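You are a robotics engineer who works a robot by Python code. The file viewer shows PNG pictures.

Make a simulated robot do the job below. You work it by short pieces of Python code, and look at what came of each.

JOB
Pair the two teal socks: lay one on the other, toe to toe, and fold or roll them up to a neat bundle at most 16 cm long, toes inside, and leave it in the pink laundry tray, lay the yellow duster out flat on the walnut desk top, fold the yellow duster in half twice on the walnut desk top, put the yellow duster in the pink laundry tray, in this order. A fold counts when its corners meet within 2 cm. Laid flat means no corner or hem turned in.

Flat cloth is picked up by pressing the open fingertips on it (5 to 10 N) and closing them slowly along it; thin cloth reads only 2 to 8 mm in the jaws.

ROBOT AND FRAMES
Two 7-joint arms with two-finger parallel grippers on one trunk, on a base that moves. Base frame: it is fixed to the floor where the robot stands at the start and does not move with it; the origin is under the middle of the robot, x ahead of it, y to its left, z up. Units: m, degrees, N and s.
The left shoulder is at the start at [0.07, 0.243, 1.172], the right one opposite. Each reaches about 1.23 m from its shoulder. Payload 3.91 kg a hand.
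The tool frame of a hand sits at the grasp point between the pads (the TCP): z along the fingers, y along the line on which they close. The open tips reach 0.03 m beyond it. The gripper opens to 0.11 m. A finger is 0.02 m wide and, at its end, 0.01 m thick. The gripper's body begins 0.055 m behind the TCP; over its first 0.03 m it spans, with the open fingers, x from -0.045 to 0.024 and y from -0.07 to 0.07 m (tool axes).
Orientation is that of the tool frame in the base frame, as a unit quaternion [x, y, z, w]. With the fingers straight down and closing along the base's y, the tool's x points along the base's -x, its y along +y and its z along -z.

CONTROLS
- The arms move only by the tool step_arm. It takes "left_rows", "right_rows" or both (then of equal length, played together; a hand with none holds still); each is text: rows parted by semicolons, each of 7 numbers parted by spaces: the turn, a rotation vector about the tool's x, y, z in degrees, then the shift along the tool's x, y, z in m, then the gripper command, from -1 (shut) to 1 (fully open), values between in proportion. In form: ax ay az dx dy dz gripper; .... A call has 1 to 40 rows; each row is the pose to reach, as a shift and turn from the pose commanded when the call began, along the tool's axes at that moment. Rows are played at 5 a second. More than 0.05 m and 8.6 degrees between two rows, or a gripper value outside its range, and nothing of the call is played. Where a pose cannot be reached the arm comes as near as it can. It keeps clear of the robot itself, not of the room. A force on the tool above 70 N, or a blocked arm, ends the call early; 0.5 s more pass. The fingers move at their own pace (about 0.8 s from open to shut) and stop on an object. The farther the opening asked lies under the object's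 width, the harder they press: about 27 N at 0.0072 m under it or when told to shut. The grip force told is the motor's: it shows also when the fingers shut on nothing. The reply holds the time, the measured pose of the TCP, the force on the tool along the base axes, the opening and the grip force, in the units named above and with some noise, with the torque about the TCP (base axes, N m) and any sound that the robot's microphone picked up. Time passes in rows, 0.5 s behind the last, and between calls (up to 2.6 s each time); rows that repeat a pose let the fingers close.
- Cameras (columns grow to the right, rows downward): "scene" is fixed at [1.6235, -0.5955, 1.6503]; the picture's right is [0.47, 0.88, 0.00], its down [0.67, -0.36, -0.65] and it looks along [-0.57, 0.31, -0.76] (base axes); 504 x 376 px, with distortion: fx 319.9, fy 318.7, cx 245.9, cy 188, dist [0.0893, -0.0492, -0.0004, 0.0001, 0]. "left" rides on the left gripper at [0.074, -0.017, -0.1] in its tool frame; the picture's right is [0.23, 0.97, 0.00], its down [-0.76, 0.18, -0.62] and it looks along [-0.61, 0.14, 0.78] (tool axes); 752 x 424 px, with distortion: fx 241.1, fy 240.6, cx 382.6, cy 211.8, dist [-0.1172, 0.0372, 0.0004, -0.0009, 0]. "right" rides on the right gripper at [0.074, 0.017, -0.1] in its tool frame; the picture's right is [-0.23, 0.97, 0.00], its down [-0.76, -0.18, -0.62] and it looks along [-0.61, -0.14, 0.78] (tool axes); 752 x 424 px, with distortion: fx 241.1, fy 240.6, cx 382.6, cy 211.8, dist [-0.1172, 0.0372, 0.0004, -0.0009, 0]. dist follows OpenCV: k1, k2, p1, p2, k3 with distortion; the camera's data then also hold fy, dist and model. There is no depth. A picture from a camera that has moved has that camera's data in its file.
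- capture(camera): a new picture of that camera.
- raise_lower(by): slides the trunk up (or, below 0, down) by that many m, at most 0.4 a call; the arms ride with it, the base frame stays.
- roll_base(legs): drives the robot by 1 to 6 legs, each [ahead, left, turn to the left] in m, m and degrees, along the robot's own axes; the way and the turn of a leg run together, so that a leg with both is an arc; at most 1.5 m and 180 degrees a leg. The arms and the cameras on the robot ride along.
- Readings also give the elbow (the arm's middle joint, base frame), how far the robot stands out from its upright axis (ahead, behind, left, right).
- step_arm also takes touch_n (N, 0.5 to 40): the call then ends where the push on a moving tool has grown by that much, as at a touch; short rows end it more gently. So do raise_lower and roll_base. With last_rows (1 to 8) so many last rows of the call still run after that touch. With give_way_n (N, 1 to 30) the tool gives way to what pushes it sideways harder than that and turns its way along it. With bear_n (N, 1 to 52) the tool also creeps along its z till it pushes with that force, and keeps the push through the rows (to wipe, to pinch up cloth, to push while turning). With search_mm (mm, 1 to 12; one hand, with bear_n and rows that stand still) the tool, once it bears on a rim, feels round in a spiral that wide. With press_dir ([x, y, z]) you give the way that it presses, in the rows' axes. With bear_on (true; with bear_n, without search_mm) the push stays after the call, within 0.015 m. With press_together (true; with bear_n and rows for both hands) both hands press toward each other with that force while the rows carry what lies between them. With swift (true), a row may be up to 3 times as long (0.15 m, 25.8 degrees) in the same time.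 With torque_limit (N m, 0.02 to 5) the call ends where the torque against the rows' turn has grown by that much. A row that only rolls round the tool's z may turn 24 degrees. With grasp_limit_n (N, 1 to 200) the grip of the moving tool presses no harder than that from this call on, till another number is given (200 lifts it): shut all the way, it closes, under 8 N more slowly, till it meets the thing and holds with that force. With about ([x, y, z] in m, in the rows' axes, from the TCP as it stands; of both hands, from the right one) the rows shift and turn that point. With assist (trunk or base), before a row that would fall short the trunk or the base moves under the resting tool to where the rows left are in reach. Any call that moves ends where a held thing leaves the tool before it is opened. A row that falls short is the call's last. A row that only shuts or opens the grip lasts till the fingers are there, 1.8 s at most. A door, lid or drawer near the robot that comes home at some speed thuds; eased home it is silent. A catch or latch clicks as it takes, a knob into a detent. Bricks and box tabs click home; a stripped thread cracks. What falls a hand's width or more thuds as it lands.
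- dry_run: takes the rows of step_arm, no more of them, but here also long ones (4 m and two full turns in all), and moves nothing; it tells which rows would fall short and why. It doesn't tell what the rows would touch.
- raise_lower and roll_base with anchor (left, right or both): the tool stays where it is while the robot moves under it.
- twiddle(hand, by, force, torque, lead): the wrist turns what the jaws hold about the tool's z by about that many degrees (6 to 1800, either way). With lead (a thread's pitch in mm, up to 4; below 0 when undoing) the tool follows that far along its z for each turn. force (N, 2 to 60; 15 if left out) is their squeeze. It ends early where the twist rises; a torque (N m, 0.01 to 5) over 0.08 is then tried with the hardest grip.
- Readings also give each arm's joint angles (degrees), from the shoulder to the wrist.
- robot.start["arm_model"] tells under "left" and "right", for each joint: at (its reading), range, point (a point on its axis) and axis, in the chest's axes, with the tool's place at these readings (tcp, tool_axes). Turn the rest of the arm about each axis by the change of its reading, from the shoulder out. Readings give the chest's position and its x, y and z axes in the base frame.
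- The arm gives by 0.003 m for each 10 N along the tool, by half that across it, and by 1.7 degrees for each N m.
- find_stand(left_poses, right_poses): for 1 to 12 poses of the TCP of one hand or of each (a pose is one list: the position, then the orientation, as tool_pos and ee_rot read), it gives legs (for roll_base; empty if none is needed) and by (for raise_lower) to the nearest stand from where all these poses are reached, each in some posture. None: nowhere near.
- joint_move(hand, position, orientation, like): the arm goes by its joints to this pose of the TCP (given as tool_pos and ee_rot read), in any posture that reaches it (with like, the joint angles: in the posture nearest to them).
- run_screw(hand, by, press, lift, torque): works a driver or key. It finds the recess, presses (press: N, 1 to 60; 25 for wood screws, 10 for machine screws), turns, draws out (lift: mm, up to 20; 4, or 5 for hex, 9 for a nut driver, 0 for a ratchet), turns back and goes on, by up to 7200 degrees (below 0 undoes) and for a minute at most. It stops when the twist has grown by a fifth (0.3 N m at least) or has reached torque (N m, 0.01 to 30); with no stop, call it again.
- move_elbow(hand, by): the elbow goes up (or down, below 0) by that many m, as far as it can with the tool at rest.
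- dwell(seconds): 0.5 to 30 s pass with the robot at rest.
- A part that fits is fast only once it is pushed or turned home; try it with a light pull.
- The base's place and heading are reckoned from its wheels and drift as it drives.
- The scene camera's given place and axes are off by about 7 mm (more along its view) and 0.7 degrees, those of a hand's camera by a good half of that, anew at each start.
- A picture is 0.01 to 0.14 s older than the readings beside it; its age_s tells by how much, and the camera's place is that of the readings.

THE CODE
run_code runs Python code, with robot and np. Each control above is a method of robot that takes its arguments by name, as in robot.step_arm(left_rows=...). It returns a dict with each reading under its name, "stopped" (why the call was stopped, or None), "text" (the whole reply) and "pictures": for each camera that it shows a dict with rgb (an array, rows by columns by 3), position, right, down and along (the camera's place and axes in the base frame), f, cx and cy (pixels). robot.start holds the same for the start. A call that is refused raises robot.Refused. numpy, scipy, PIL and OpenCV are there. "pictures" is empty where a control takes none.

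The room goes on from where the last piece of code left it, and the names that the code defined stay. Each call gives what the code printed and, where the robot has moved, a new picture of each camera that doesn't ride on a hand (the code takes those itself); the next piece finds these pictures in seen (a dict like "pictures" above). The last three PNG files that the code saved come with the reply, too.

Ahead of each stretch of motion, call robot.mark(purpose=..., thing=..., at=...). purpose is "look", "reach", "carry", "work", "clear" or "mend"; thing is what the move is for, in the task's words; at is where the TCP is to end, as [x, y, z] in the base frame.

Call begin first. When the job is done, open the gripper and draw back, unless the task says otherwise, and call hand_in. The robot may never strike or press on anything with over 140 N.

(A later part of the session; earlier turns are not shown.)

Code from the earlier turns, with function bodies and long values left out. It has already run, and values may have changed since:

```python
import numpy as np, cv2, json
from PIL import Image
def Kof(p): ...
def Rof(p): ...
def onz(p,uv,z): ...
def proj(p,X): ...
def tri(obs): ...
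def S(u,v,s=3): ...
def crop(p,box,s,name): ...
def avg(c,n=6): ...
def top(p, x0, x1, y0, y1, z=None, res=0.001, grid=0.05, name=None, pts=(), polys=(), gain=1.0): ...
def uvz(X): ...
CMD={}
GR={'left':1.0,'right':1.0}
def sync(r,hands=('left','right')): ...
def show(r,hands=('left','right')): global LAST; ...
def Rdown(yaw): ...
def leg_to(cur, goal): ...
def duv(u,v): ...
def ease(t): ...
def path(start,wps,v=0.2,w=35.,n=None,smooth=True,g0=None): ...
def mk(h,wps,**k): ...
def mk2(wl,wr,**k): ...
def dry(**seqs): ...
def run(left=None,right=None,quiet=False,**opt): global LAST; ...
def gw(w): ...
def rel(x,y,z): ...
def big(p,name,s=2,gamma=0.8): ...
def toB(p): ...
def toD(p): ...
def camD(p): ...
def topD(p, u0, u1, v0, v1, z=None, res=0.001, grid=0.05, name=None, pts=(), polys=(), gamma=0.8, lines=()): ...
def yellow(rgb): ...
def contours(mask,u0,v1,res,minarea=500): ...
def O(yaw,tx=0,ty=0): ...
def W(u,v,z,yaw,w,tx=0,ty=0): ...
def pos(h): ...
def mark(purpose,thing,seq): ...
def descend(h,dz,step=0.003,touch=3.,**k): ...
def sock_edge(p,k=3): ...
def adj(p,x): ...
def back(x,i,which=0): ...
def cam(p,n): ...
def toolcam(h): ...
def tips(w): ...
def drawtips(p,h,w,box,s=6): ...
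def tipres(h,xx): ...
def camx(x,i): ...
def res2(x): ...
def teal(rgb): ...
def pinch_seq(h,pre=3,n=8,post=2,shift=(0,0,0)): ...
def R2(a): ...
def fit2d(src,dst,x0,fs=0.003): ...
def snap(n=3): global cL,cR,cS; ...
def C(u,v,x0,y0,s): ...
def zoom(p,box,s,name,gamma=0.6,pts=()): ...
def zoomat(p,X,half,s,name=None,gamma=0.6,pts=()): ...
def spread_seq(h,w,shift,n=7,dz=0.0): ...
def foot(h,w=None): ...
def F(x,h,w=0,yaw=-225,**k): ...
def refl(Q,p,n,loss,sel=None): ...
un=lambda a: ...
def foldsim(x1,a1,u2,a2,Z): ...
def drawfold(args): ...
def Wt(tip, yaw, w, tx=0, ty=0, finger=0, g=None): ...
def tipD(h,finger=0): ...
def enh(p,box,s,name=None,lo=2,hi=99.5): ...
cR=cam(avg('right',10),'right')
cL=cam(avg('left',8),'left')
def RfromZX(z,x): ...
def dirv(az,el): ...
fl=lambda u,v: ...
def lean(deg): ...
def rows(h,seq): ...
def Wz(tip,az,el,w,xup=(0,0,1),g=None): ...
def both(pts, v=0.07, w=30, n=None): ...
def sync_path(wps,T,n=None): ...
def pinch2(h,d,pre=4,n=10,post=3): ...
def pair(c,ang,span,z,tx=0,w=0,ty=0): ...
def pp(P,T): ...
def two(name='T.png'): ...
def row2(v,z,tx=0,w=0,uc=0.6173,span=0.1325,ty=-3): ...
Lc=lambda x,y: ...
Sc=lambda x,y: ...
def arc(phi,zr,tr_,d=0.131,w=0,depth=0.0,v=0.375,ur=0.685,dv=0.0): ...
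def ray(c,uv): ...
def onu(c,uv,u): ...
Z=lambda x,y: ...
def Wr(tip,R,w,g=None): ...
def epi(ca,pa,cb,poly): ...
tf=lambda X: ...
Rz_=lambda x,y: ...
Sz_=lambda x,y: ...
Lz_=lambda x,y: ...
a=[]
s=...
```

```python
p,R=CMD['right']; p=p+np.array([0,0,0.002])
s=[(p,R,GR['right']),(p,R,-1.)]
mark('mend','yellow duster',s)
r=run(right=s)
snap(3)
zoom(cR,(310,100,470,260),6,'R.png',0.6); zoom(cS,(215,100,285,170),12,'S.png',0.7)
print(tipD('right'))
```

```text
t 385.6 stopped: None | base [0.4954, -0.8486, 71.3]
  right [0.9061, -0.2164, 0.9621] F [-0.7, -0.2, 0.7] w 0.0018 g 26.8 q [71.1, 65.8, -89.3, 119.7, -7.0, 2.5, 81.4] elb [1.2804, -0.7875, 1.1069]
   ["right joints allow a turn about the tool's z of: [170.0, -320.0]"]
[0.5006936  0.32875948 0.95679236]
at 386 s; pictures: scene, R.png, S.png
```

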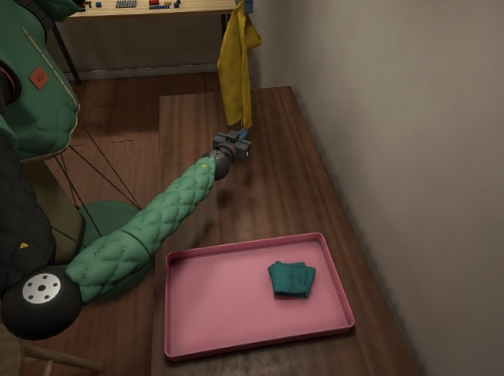

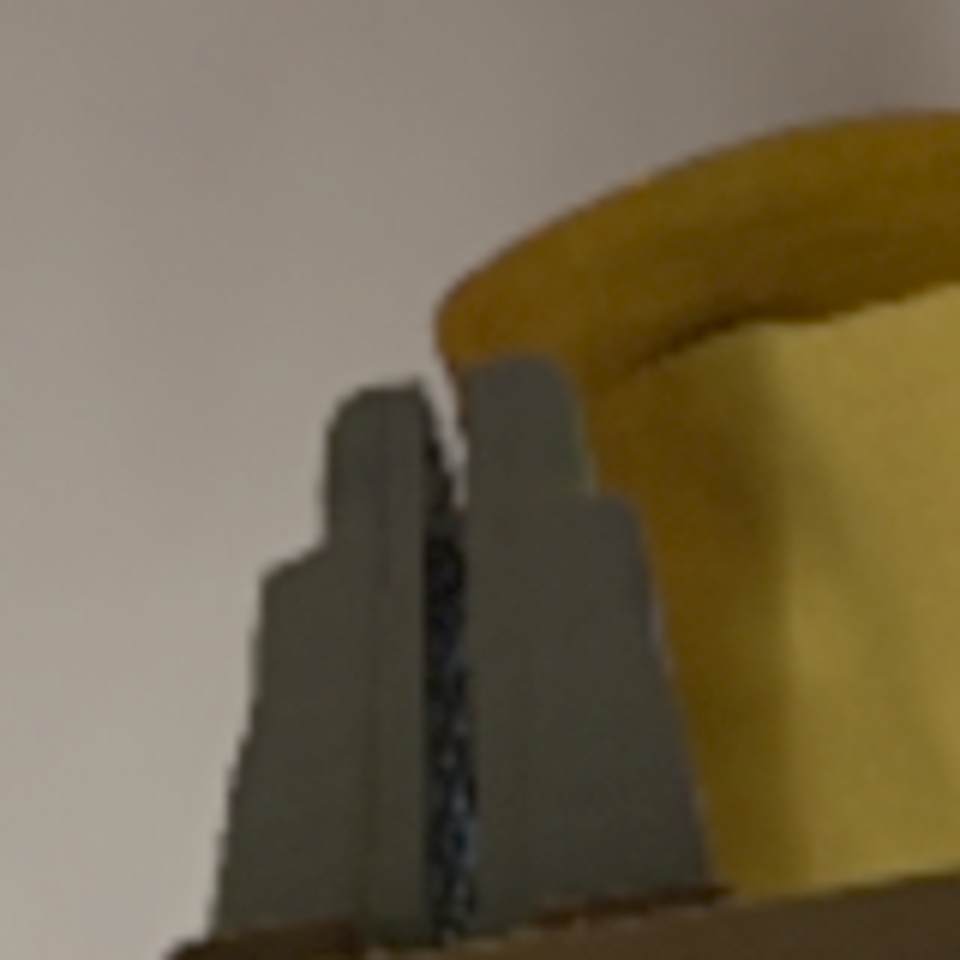

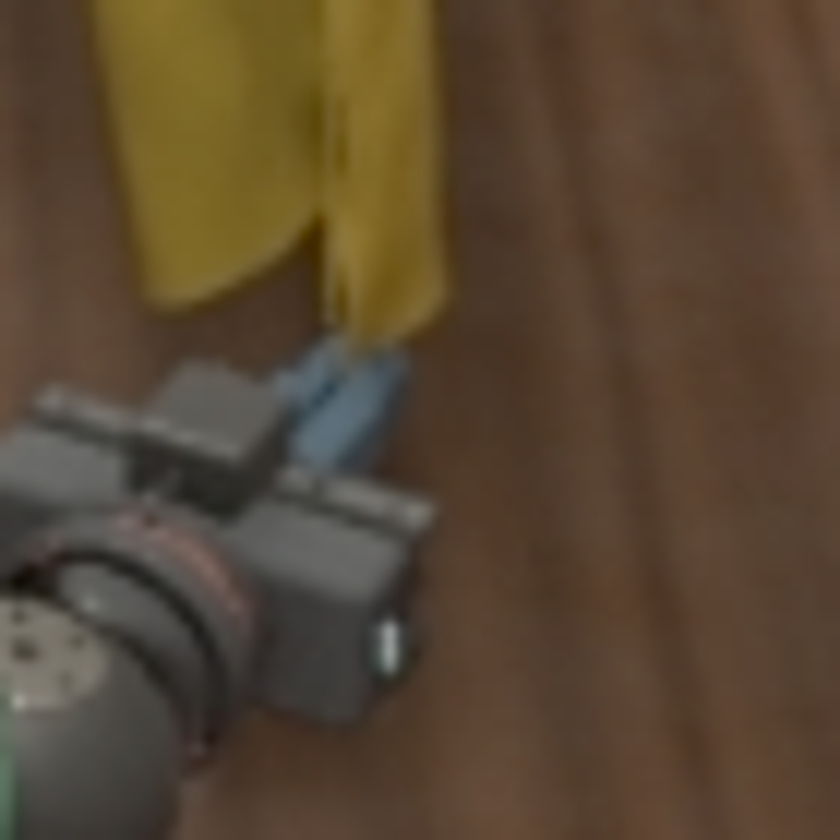

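```python
wl=[Wt([0.41,0.34,1.27],-160,0,g=-1.),Wt([0.37,0.335,1.17],-122,0,ty=-15,g=-1.),Wt([0.46,0.33,1.05],-90,0,ty=-45,g=-1.)]
wr=[Wt([0.60,0.33,1.02],-288,0,ty=-58,g=-1.),Wt([0.675,0.33,1.16],-274,0,ty=-20,g=-1.),Wt([0.655,0.33,1.28],-270,0,ty=15,g=-1.)]
q=sync_path(dict(left=wl,right=wr),[0,1.3,2.7,4.1])
dry(**q)
print(max(np.linalg.norm((a[0]+a[1].apply([0,0,.03]))-(b[0]+b[1].apply([0,0,.03]))) for a,b in list(zip(q['left'],q['right']))[2:]))
robot.mark(purpose='mend',thing='yellow duster',at=list(q['right'][-1][0]))
r=run(**q)
snap(2)
big(cL,'L.png',2,0.7); zoom(cR,(280,40,480,240),5,'R.png',0.6); zoom(cS,(180,0,330,190),5,'S.png',0.7)
```

```text
DRY every row is in reach
0.33888385073086913
t 391.5 stopped: None | base [0.4953, -0.8486, 71.3]
  left [0.83, -0.1707, 1.0733] F [0.2, 0.4, 0.3] w 0.0024 g 26.9 q [92.0, 32.4, -89.0, 104.1, 109.1, -49.3, -25.0] elb [0.2011, -0.1696, 1.2012]
  right [1.0303, -0.2397, 1.3045] F [-1.1, 0.0, 0.0] w 0.0018 g 26.8 q [139.9, 42.7, -124.7, 98.9, -66.5, 98.4, 134.3] elb [1.1683, -0.7001, 1.4903]
   ["left joints allow a turn about the tool's z of: [150.0, -230.0]", "right joints allow a turn about the tool's z of: [40.0, -310.0]"]
at 392 s; pictures: scene, L.png, R.png, S.png
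```

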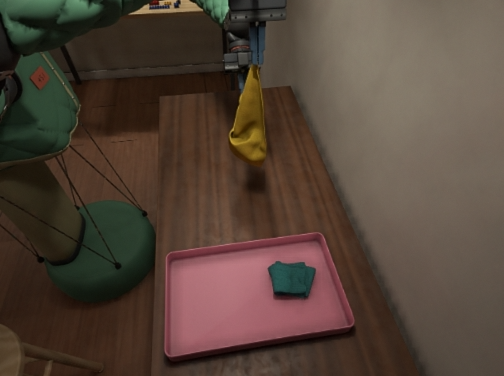

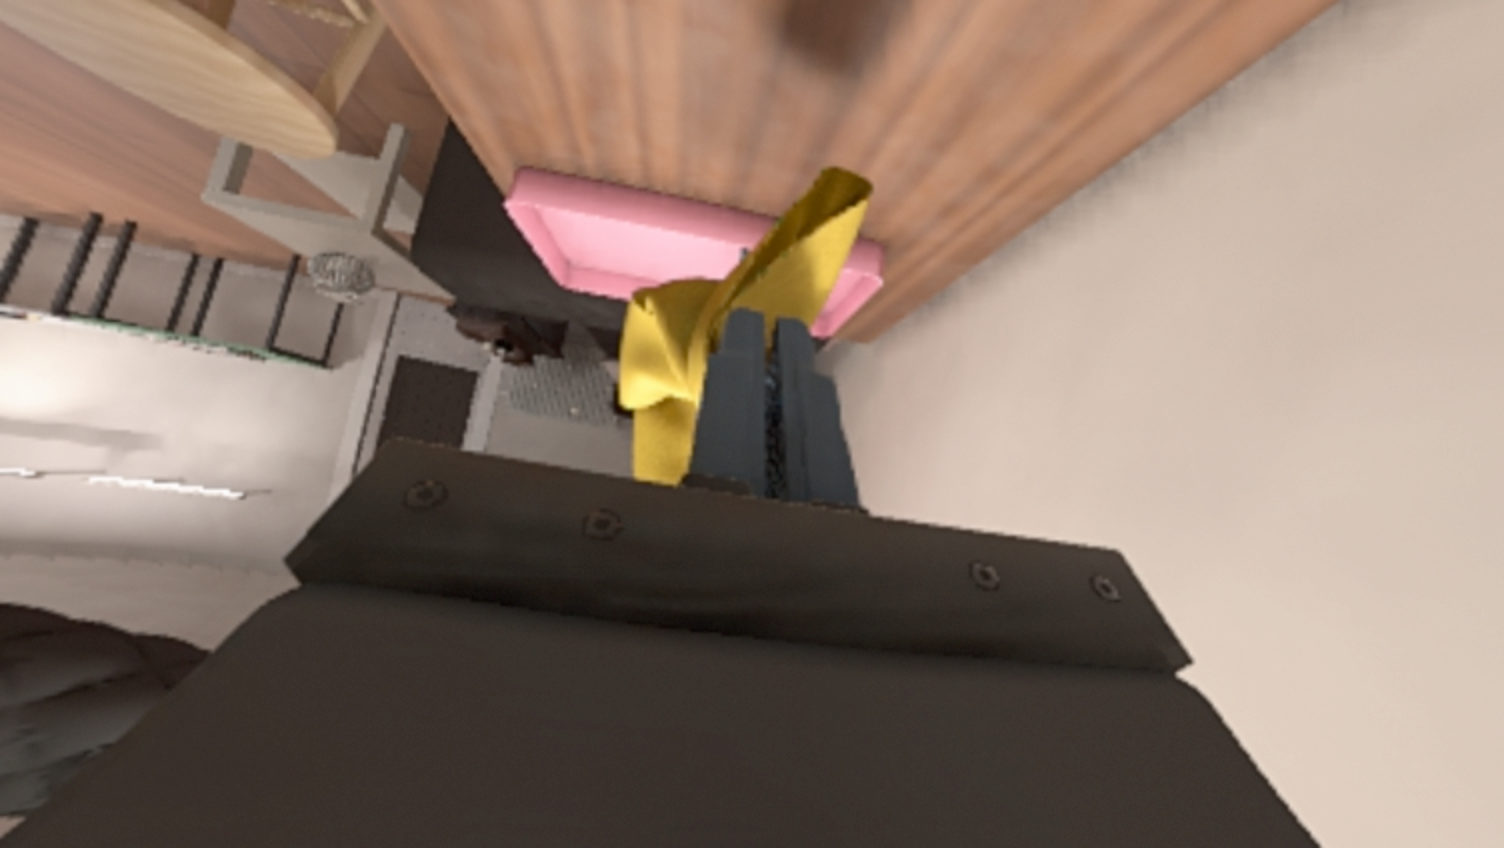

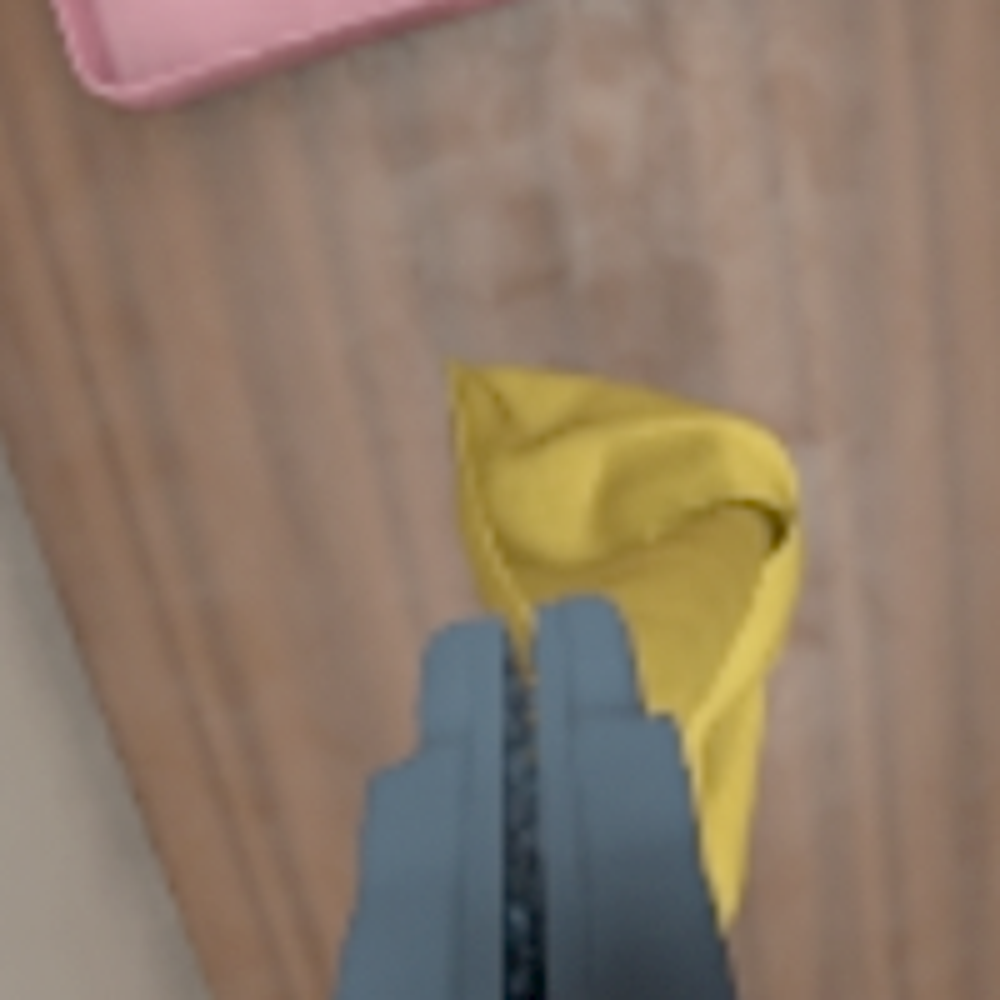

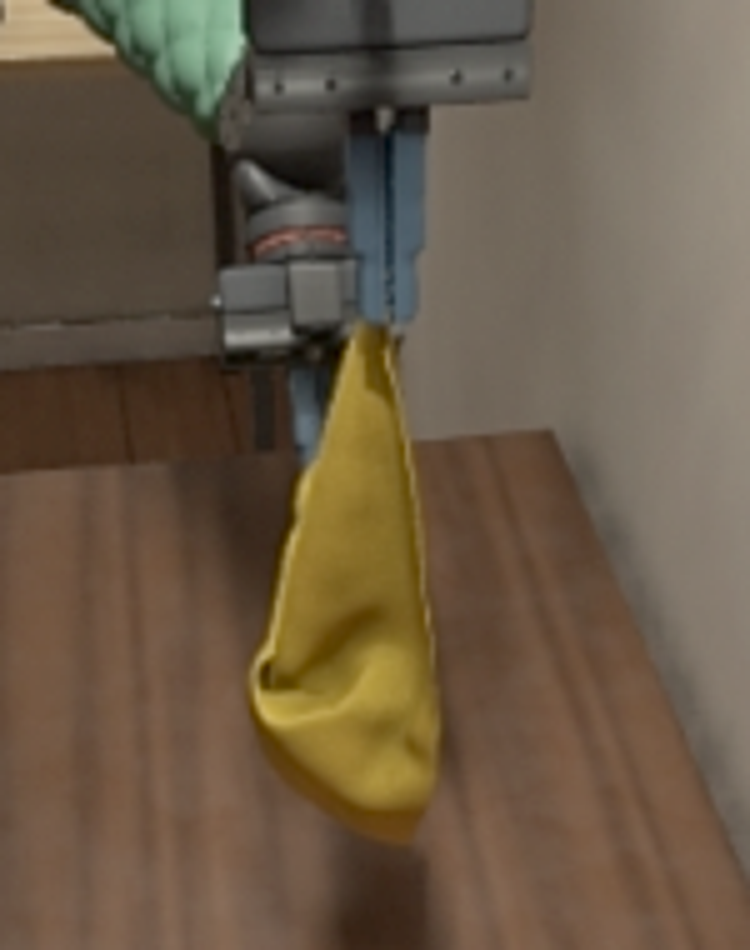

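```python
s=mk('left',[Wt([0.475,0.33,1.03],-90,0,ty=-50,g=-1.),Wt([0.485,0.33,1.01],-90,0.04,ty=-56),Wt([0.475,0.33,0.975],-90,0.05,ty=-70)],v=0.06)
dry(left=s)
mark('mend','yellow duster',s)
r=run(left=s)
```

```text
DRY every row is in reach
t 397.0 stopped: None | base [0.4954, -0.8486, 71.3]
  left [0.8368, -0.1753, 0.9863] F [-0.8, -0.4, -1.2] w 0.0505 g 0.1 q [70.4, 34.8, -78.5, 104.2, 116.5, -32.5, -46.1] elb [0.1679, -0.1958, 1.0351]
   ["left joints allow a turn about the tool's z of: [130.0, -250.0]"]
at 397 s; pictures: scene
```

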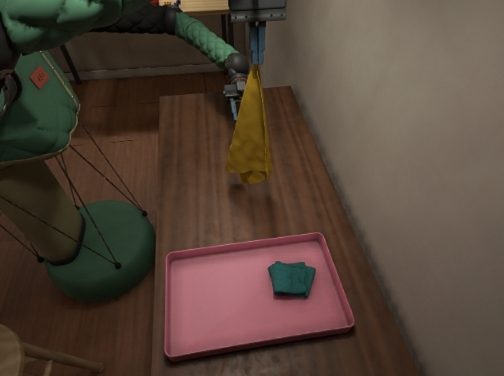

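```python
snap(2)
big(cL,'L.png',2,0.7); zoom(cR,(280,40,480,240),5,'R.png',0.6); zoom(cS,(180,30,330,220),5,'S.png',0.7)
```

```text
at 399 s; pictures: L.png, R.png, S.png
```

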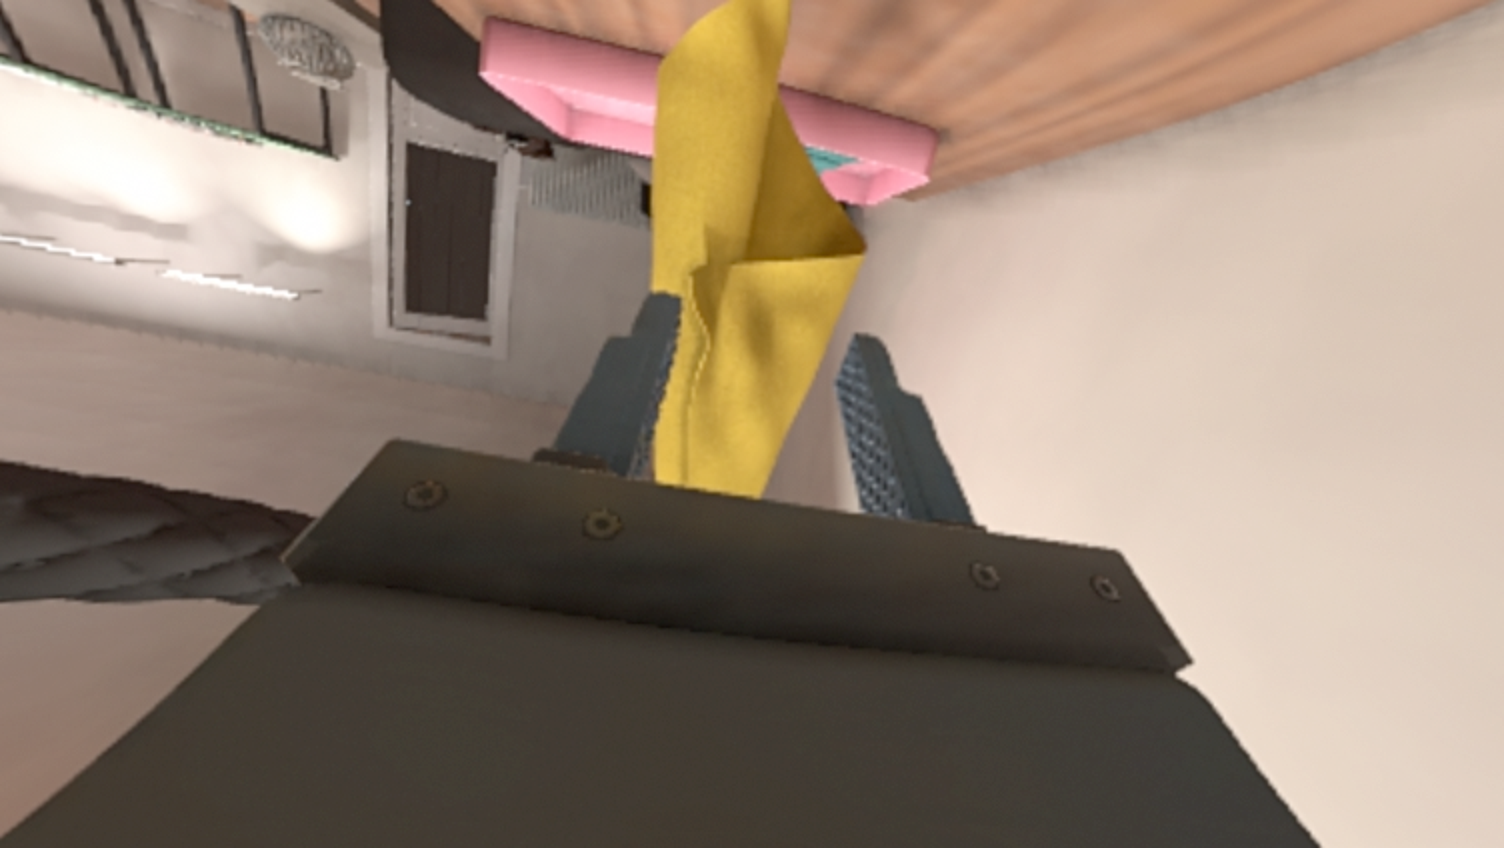

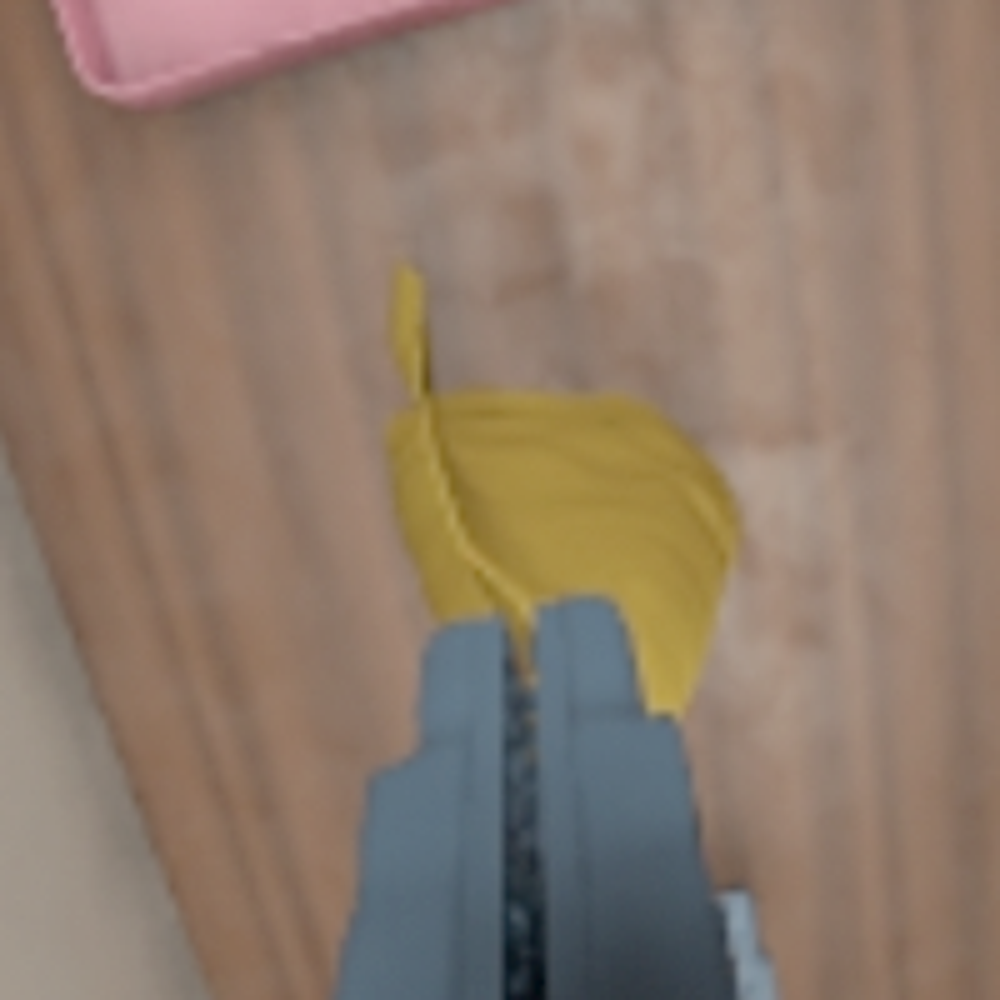

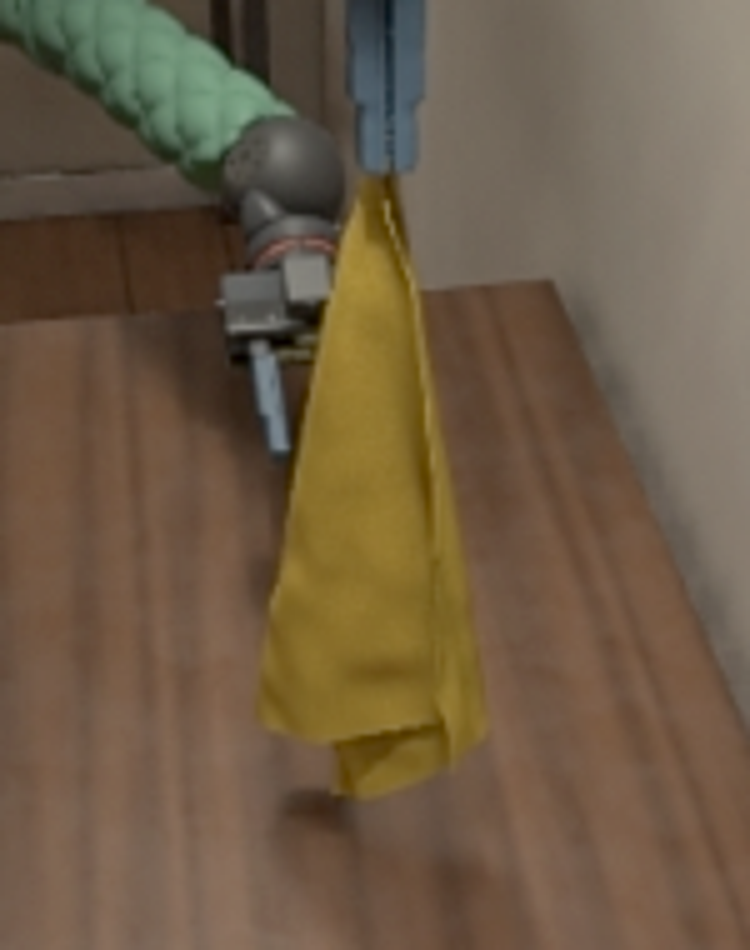

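```python
snap(4); w1L=cL
zoom(cL,(310,80,450,220),7,'L.png',1.2); print(tipD('left'),tipD('right'),cL['position'])
Pr=tipD('right')
for n,uv in [('tip',S(705,225,2)),('fold',S(865,252,2))]:
    print(n,[(np.round(onu(cL,uv,u),3).tolist(),round(np.linalg.norm(onu(cL,uv,u)-Pr),3)) for u in (0.54,0.58,0.62,0.66)])
```

```text
[0.47498069 0.32946284 0.97595358] [0.65840824 0.33194284 1.27549679] [0.32689933 0.31415848 0.95456382]
tip [([0.54, 0.305, 0.943], np.float64(0.354)), ([0.58, 0.304, 0.941], np.float64(0.345)), ([0.62, 0.302, 0.938], np.float64(0.341)), ([0.66, 0.3, 0.936], np.float64(0.341))]
fold [([0.54, 0.375, 0.939], np.float64(0.359)), ([0.58, 0.386, 0.936], np.float64(0.353)), ([0.62, 0.397, 0.933], np.float64(0.351)), ([0.66, 0.409, 0.93], np.float64(0.354))]
at 401 s; pictures: L.png
```

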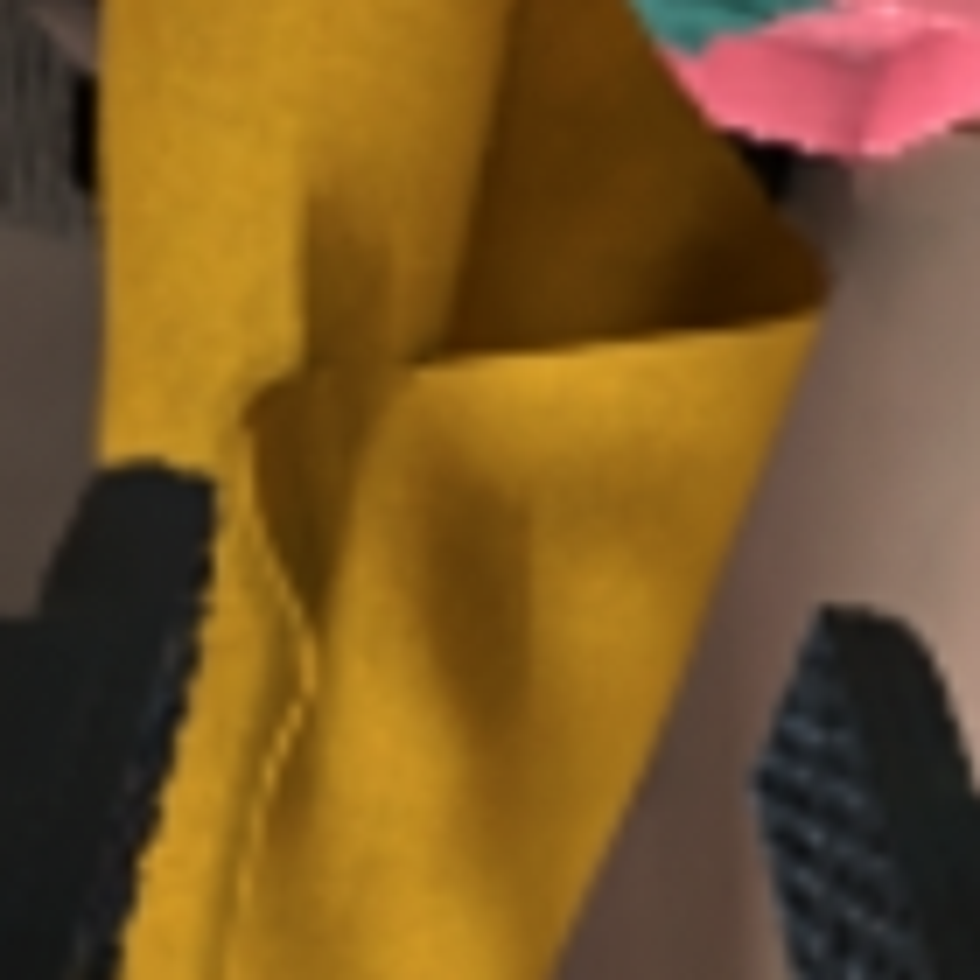

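```python
s=mk('left',[Wt([0.495,0.27,0.972],-62,0.045,ty=-75),Wt([0.53,0.228,0.968],-40,0.04,ty=-78)],v=0.08)
dry(left=s)
mark('mend','yellow duster',s)
r=run(left=s)
snap(3); w2L=cL
zoom(cL,(290,60,470,240),5,'L.png',1.0); print(tipD('left'),cL['position'])
zoom(w1L,(290,60,470,240),5,'R.png',1.0)
```

```text
DRY every row is in reach
t 406.4 stopped: stopped in row 11 (left hand): the arm was blocked (forearm on something outside); the commanded pose is now the measured one | base [0.4955, -0.8487, 71.3]
  left [0.8529, -0.3029, 0.9766] F [-0.8, 0.1, -0.5] w 0.0404 g 0.0 q [45.5, 23.9, -67.1, 128.1, 0.7, -57.7, 50.5] elb [0.2324, -0.2907, 0.8397]
   ["left joints allow a turn about the tool's z of: [320.0, -110.0]", 'the left forearm leant on something, up to 38 N', 'stops so far: 1', 'stopped in row 11 (left hand): the arm was blocked (forearm on something outside); the commanded pose is now the measured one']
[0.52365893 0.23567655 0.97015718] [0.43824456 0.11910865 0.92775057]
at 407 s; pictures: scene, L.png, R.png
```

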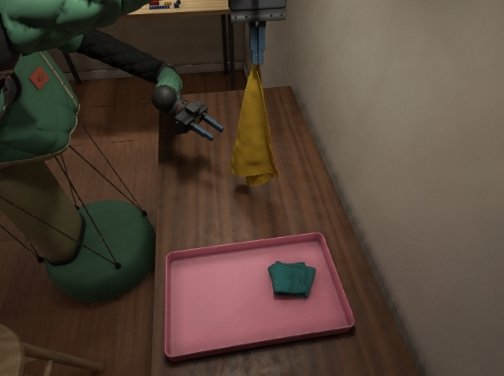

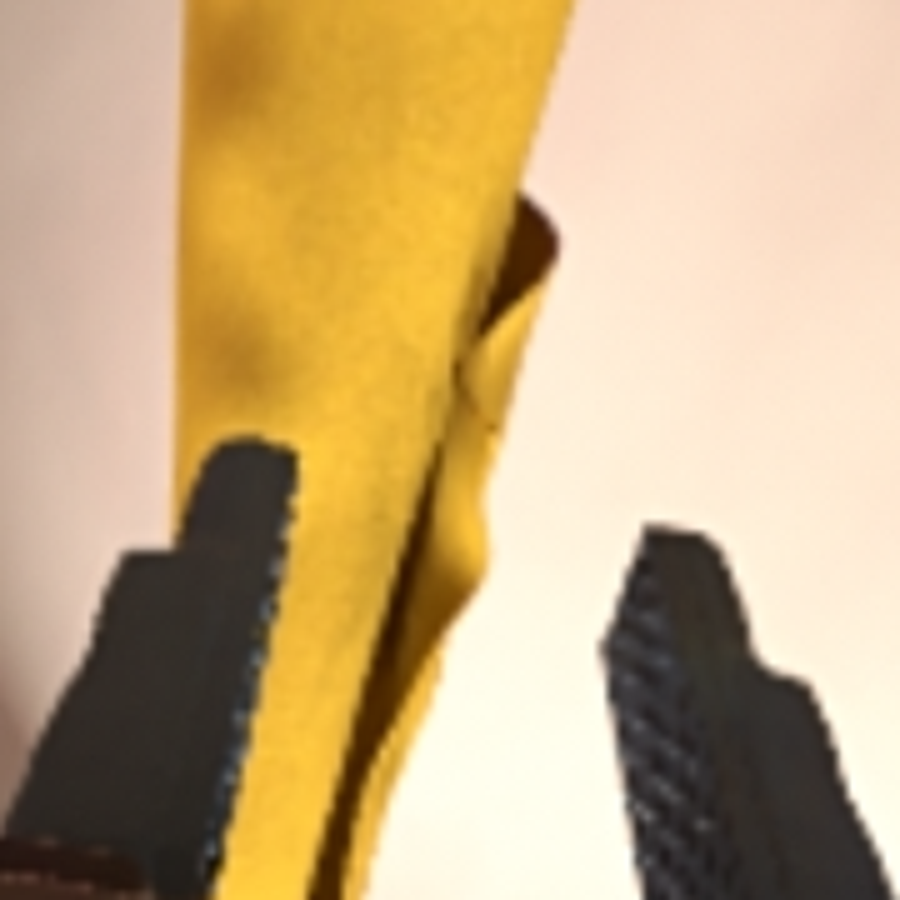

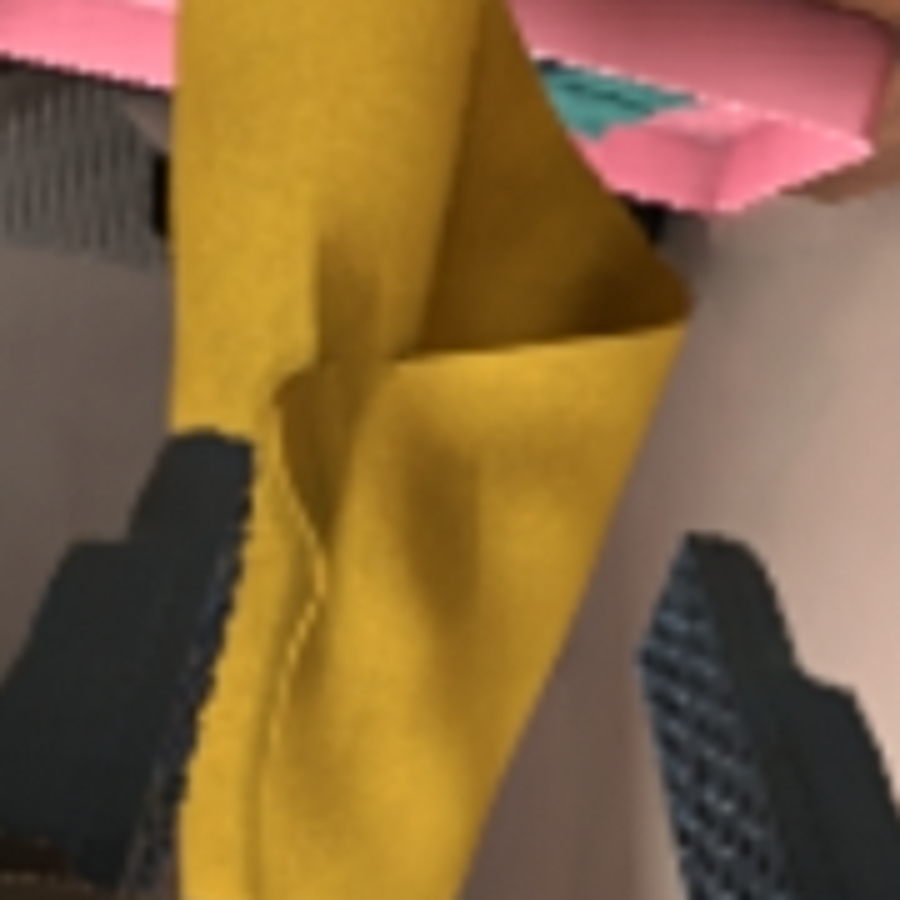

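```python
print(toD(np.array(r['left_elbow'])) if 'left_elbow' in r else [k for k in r if 'elb' in k])
robot.mark(purpose='mend',thing='yellow duster',at=list(CMD['left'][0]))
r=robot.move_elbow(hand='left',by=0.28)
show(r,('left',)); LAST=r
print(r['text'][:900])
```

```text
[-0.08614749  0.02173496  0.8397    ]
t 409.2 stopped: None | base [0.4954, -0.8486, 71.3]
  left [0.853, -0.3026, 0.9765] F [-0.6, 0.2, -1.1] w 0.0404 g 0.1 q [81.5, 26.9, -102.8, 128.1, -7.2, -59.6, 91.9] elb [0.2479, -0.168, 1.1039]
   ['stops so far: 1']
t: 409.2
left_tool_pos: [0.853, -0.3026, 0.9765]
left_ee_rot: [-0.191, 0.756, 0.156, 0.606]
left_contact_force: [-0.6, 0.2, -1.1]
left_torque: [0.0, 0.0, 0.0]
left_width: 0.0404
left_grasp_force: 0.1
left_joint angles: [81.5, 26.9, -102.8, 128.1, -7.2, -59.6, 91.9]
left_elbow: [0.2479, -0.168, 1.1039]
right_tool_pos: [1.0301, -0.2394, 1.3045]
right_ee_rot: [0.978, -0.165, 0.126, 0.022]
right_contact_force: [0.2, 0.3, -0.5]
right_torque: [0.03, 0.0, -0.03]
right_width: 0.0018
right_grasp_force: 26.7
right_joint angles: [139.7, 42.6, -124.7, 98.9, -66.5, 98.3, 134.4]
right_elbow: [1.1663, -0.7011, 1.4909]
trunk travel left (down, up): [-0.629, 0.311]
robot x, y, heading: [0.4954, -0.8486, 71.3]
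stands out: [0.808, 0.27, 0.535, 0.688]
chest position: [0.5033, -0.8379, 1.1857]
chest axes: [[0.3221, 0.9467, -0.0094], [-0.9467, 0.3221, 0.0017], [0.0047, 0.0083, 1.0]]
stops so far: 1
at 409 s; pictures: scene
```

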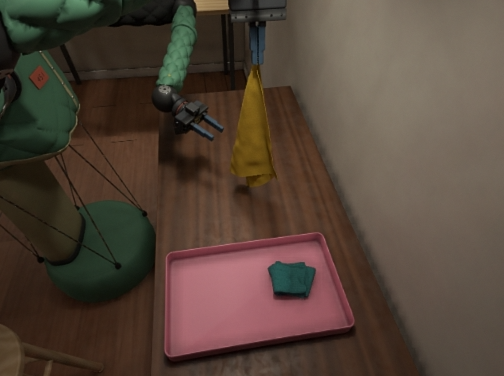

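```python
sync(r,('left',))
snap(4); w3L=cL
Z=lambda x,y:C(x,y,290,60,5)
zoom(cL,(350,90,420,200),9,'L.png',1.0); zoom(w1L,(325,100,405,200),10,'R.png',1.0)
print('corner',tri([(w2L,Z(458,375)),(w1L,Z(275,400))]))
print('fold',tri([(w2L,Z(560,245)),(w1L,Z(692,310))]))
for p1 in [(295,480),(322,560),(305,620),(275,700),(262,800)]:
    b=epi(w1L,p1,w2L,[(458,375),(445,430),(432,490),(415,560),(400,640),(380,740),(360,820),(345,900)]); print('edge',p1,np.round(b[0],3),round(b[1][0],4))
for p1 in [(330,368),(400,362),(500,350),(600,338)]:
    b=epi(w1L,p1,w2L,[(458,375),(480,335),(520,300),(555,265)]); print('hem',p1,np.round(b[0],3),round(b[1][0],4))
print(tipD('left'))
```

```text
corner (array([0.57979616, 0.30139829, 0.96421651]), [0.003936523278104732, 0.003936523278104524])
fold (array([0.62571374, 0.39191037, 0.93270978]), [0.00356919414266954, 0.0035691941426695905])
edge (295, 480) [0.585 0.307 0.984] 0.0
edge (322, 560) [0.592 0.316 1.   ] 0.0001
edge (305, 620) [0.59  0.315 1.014] 0.0
edge (275, 700) [0.587 0.311 1.033] 0.0001
edge (262, 800) [0.588 0.312 1.058] 0.0001
hem (330, 368) [0.586 0.311 0.96 ] 0.0
hem (400, 362) [0.595 0.325 0.956] 0.0
hem (500, 350) [0.602 0.346 0.949] 0.0
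hem (600, 338) [0.611 0.369 0.941] 0.0
[0.52361136 0.23601639 0.97000398]
at 409 s; pictures: L.png, R.png
```

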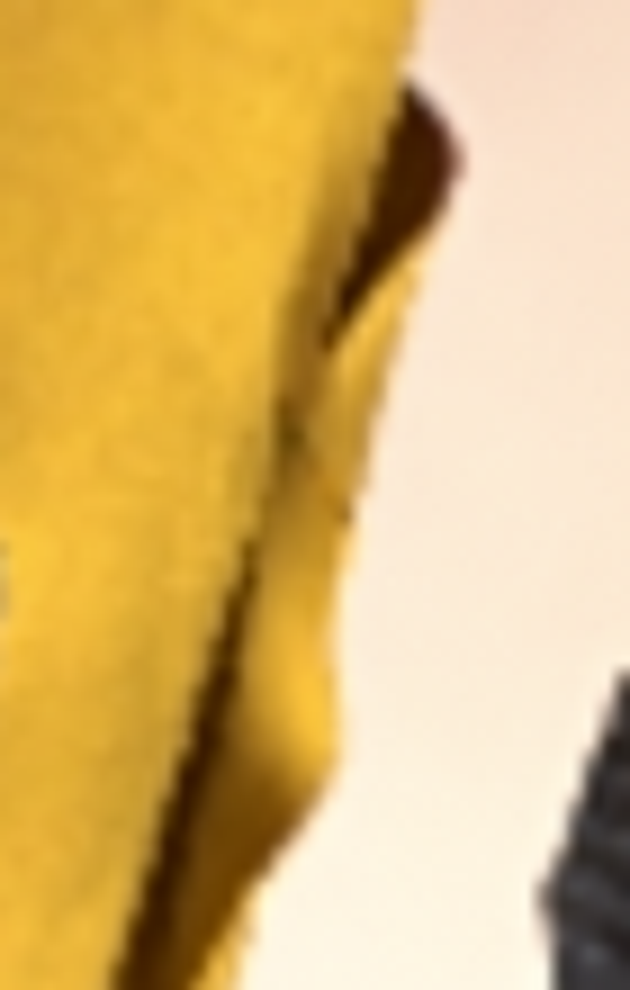

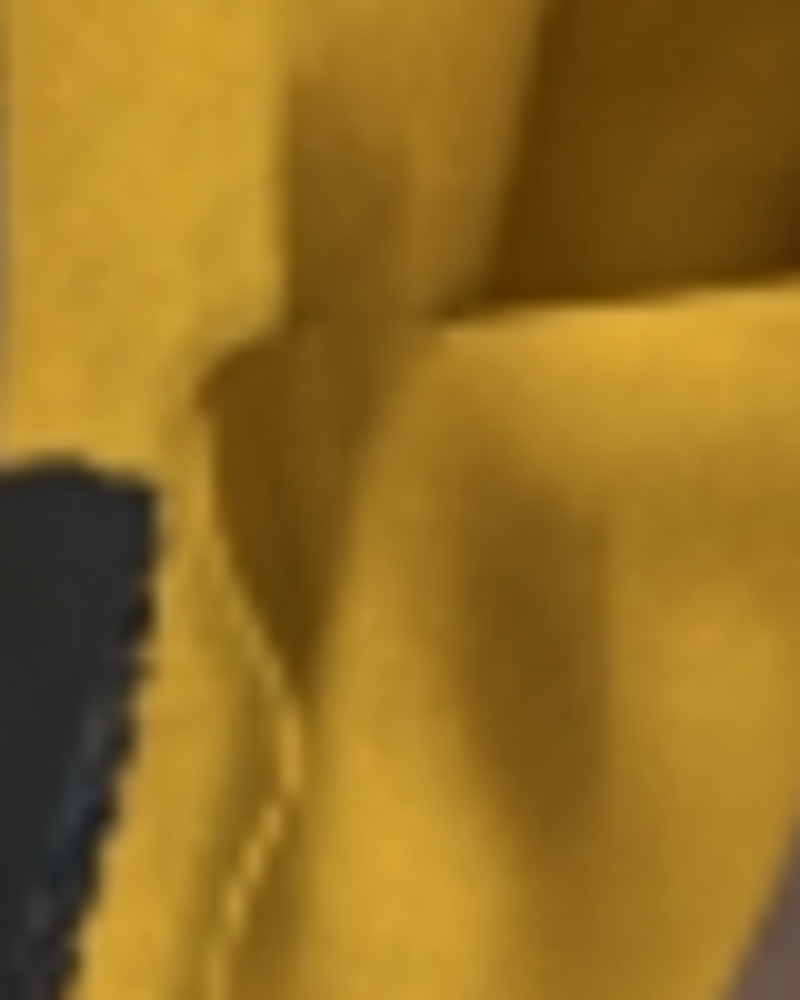

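```python
A3=lambda x,y:C(x,y,350,90,9); A1=lambda x,y:C(x,y,325,100,10)
print('tip',tri([(w3L,A3(352,520)),(w1L,A1(203,402))]))
print('kink',tri([(w3L,A3(337,765)),(w1L,A1(297,760))]))
print('edge',tri([(w3L,A3(225,935)),(w1L,A1(220,950))]))
print('hem bend',tri([(w3L,A3(298,425)),(w1L,A1(300,322))]))
print('hem2',tri([(w3L,A3(335,340)),(w1L,A1(450,322))]))
# body silhouette rays in plan view
for n,c,uv in [('w3 body right sil',w3L,A3(285,380)),('w3 body left sil',w3L,Z(178,330)),('w1 body left',w1L,Z(172,380)),('w1 body right',w1L,Z(425,320))]:
    d=ray(c,uv)[0]; o=c['position']; print(n,[np.round(o+d*t,3).tolist() for t in (0.2,0.25,0.3)])
```

```text
tip (array([0.56771966, 0.30163912, 0.96826284]), [0.0007023682371621496, 0.0007023682371621111])
kink (array([0.57301928, 0.316965  , 1.00036767]), [0.0009627969907077804, 0.0009627969907078076])
edge (array([0.57991476, 0.31246536, 1.02379665]), [0.0007924988414658328, 0.0007924988414661998])
hem bend (array([0.58241321, 0.30889115, 0.96080817]), [0.002221310604215961, 0.002221310604215879])
hem2 (array([0.5920482 , 0.32454036, 0.95555979]), [5.76607498087981e-05, 5.7660749808850304e-05])
w3 body right sil [[0.56, 0.276, 0.954], [0.59, 0.315, 0.96], [0.621, 0.354, 0.966]]
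w3 body left sil [[0.591, 0.245, 0.957], [0.629, 0.276, 0.965], [0.667, 0.308, 0.972]]
w1 body left [[0.525, 0.287, 0.965], [0.574, 0.281, 0.968], [0.624, 0.274, 0.971]]
w1 body right [[0.527, 0.325, 0.948], [0.576, 0.327, 0.947], [0.626, 0.33, 0.945]]
at 409 s; pictures: none, as the robot has not moved
```

```python
s=mk('left',[Wt([0.553,0.2905,0.977],-55,0.03,ty=-78)],v=0.06)
dry(left=s)
mark('mend','yellow duster',s)
r=run(left=s)
snap(3); w4L=cL
zoom(cL,(320,100,440,220),8,'L.png',1.0); print(tipD('left'),toD(np.array(r['left_elbow'])))
for n,X in [('tip',[0.5677,0.3016,0.9683]),('kink',[0.573,0.317,1.0004]),('bend',[0.5824,0.3089,0.9608]),('fingers',tipD('left'))]:
    print(n,np.round((proj(cL,np.array([X],float))[0]-[320,100])*8))
```

```text
DRY every row is in reach
t 411.4 stopped: None | base [0.4954, -0.8486, 71.3]
  left [0.8952, -0.254, 0.9852] F [-0.5, -0.3, 0.8] w 0.0302 g 0.1 q [84.7, 27.5, -102.3, 118.9, -6.3, -36.8, 91.8] elb [0.2421, -0.1693, 1.1268]
   ["left joints allow a turn about the tool's z of: [330.0, -190.0]", 'stops so far: 1']
[0.55195023 0.29084093 0.97907154] [-0.1168579   0.13958622  1.1268    ]
tip [508. 402.]
kink [525. 712.]
bend [490. 277.]
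fingers [494. 593.]
at 411 s; pictures: scene, L.png
```

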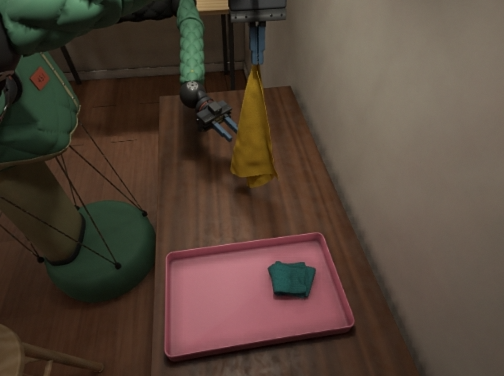

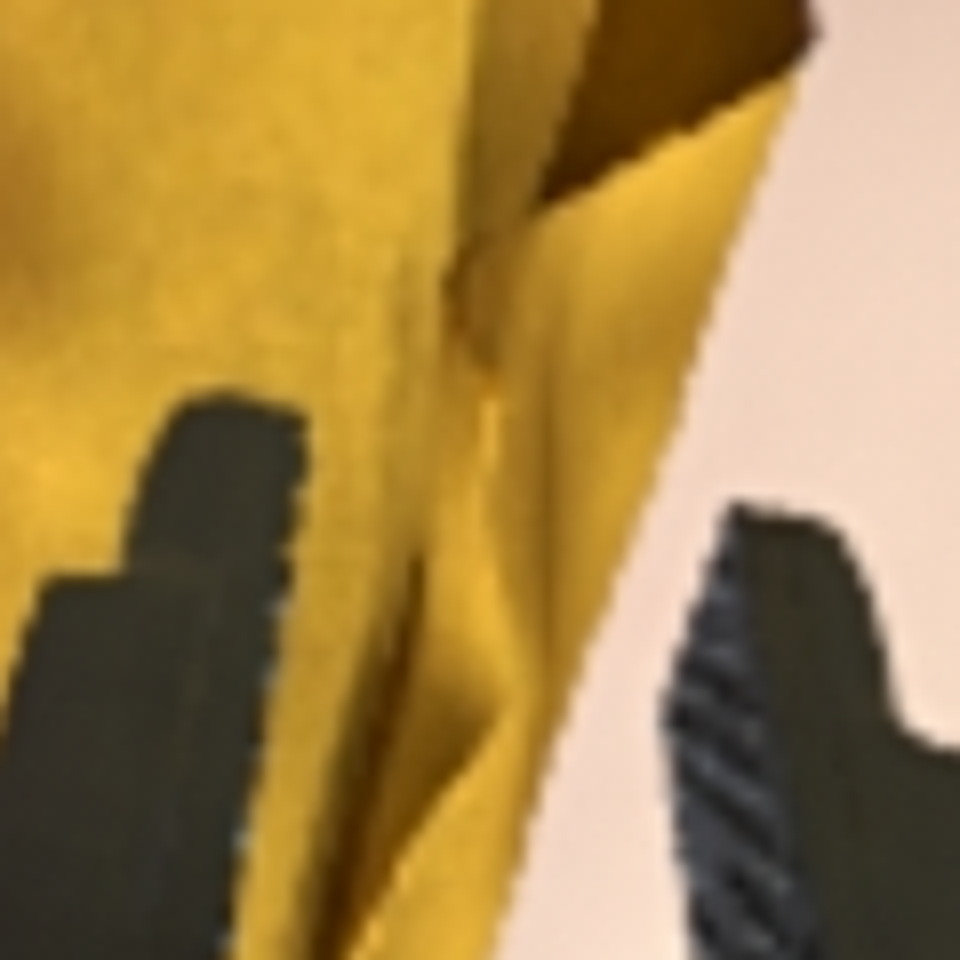

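```python
s=mk('left',[Wt([0.5815,0.3095,0.9735],-55,0.02,ty=-78)],v=0.04)
s+=[(s[-1][0],s[-1][1],-1.)]
mark('mend','yellow duster',s)
r=run(left=s)
snap(3)
zoom(cL,(320,100,440,220),8,'L.png',1.0); print(tipD('left'),toD(np.array(r['left_elbow'])))
```

```text
t 413.8 stopped: None | base [0.4954, -0.8486, 71.3]
  left [0.9285, -0.2466, 0.9798] F [-0.6, 0.4, -0.1] w 0.002 g 26.9 q [84.9, 24.2, -102.1, 114.9, -5.2, -36.0, 91.8] elb [0.272, -0.1653, 1.1302]
   ["left joints allow a turn about the tool's z of: [330.0, -180.0]", 'stops so far: 1']
[0.58101516 0.30864204 0.97350062] [-0.08993033  0.15318461  1.1302    ]
at 414 s; pictures: scene, L.png
```

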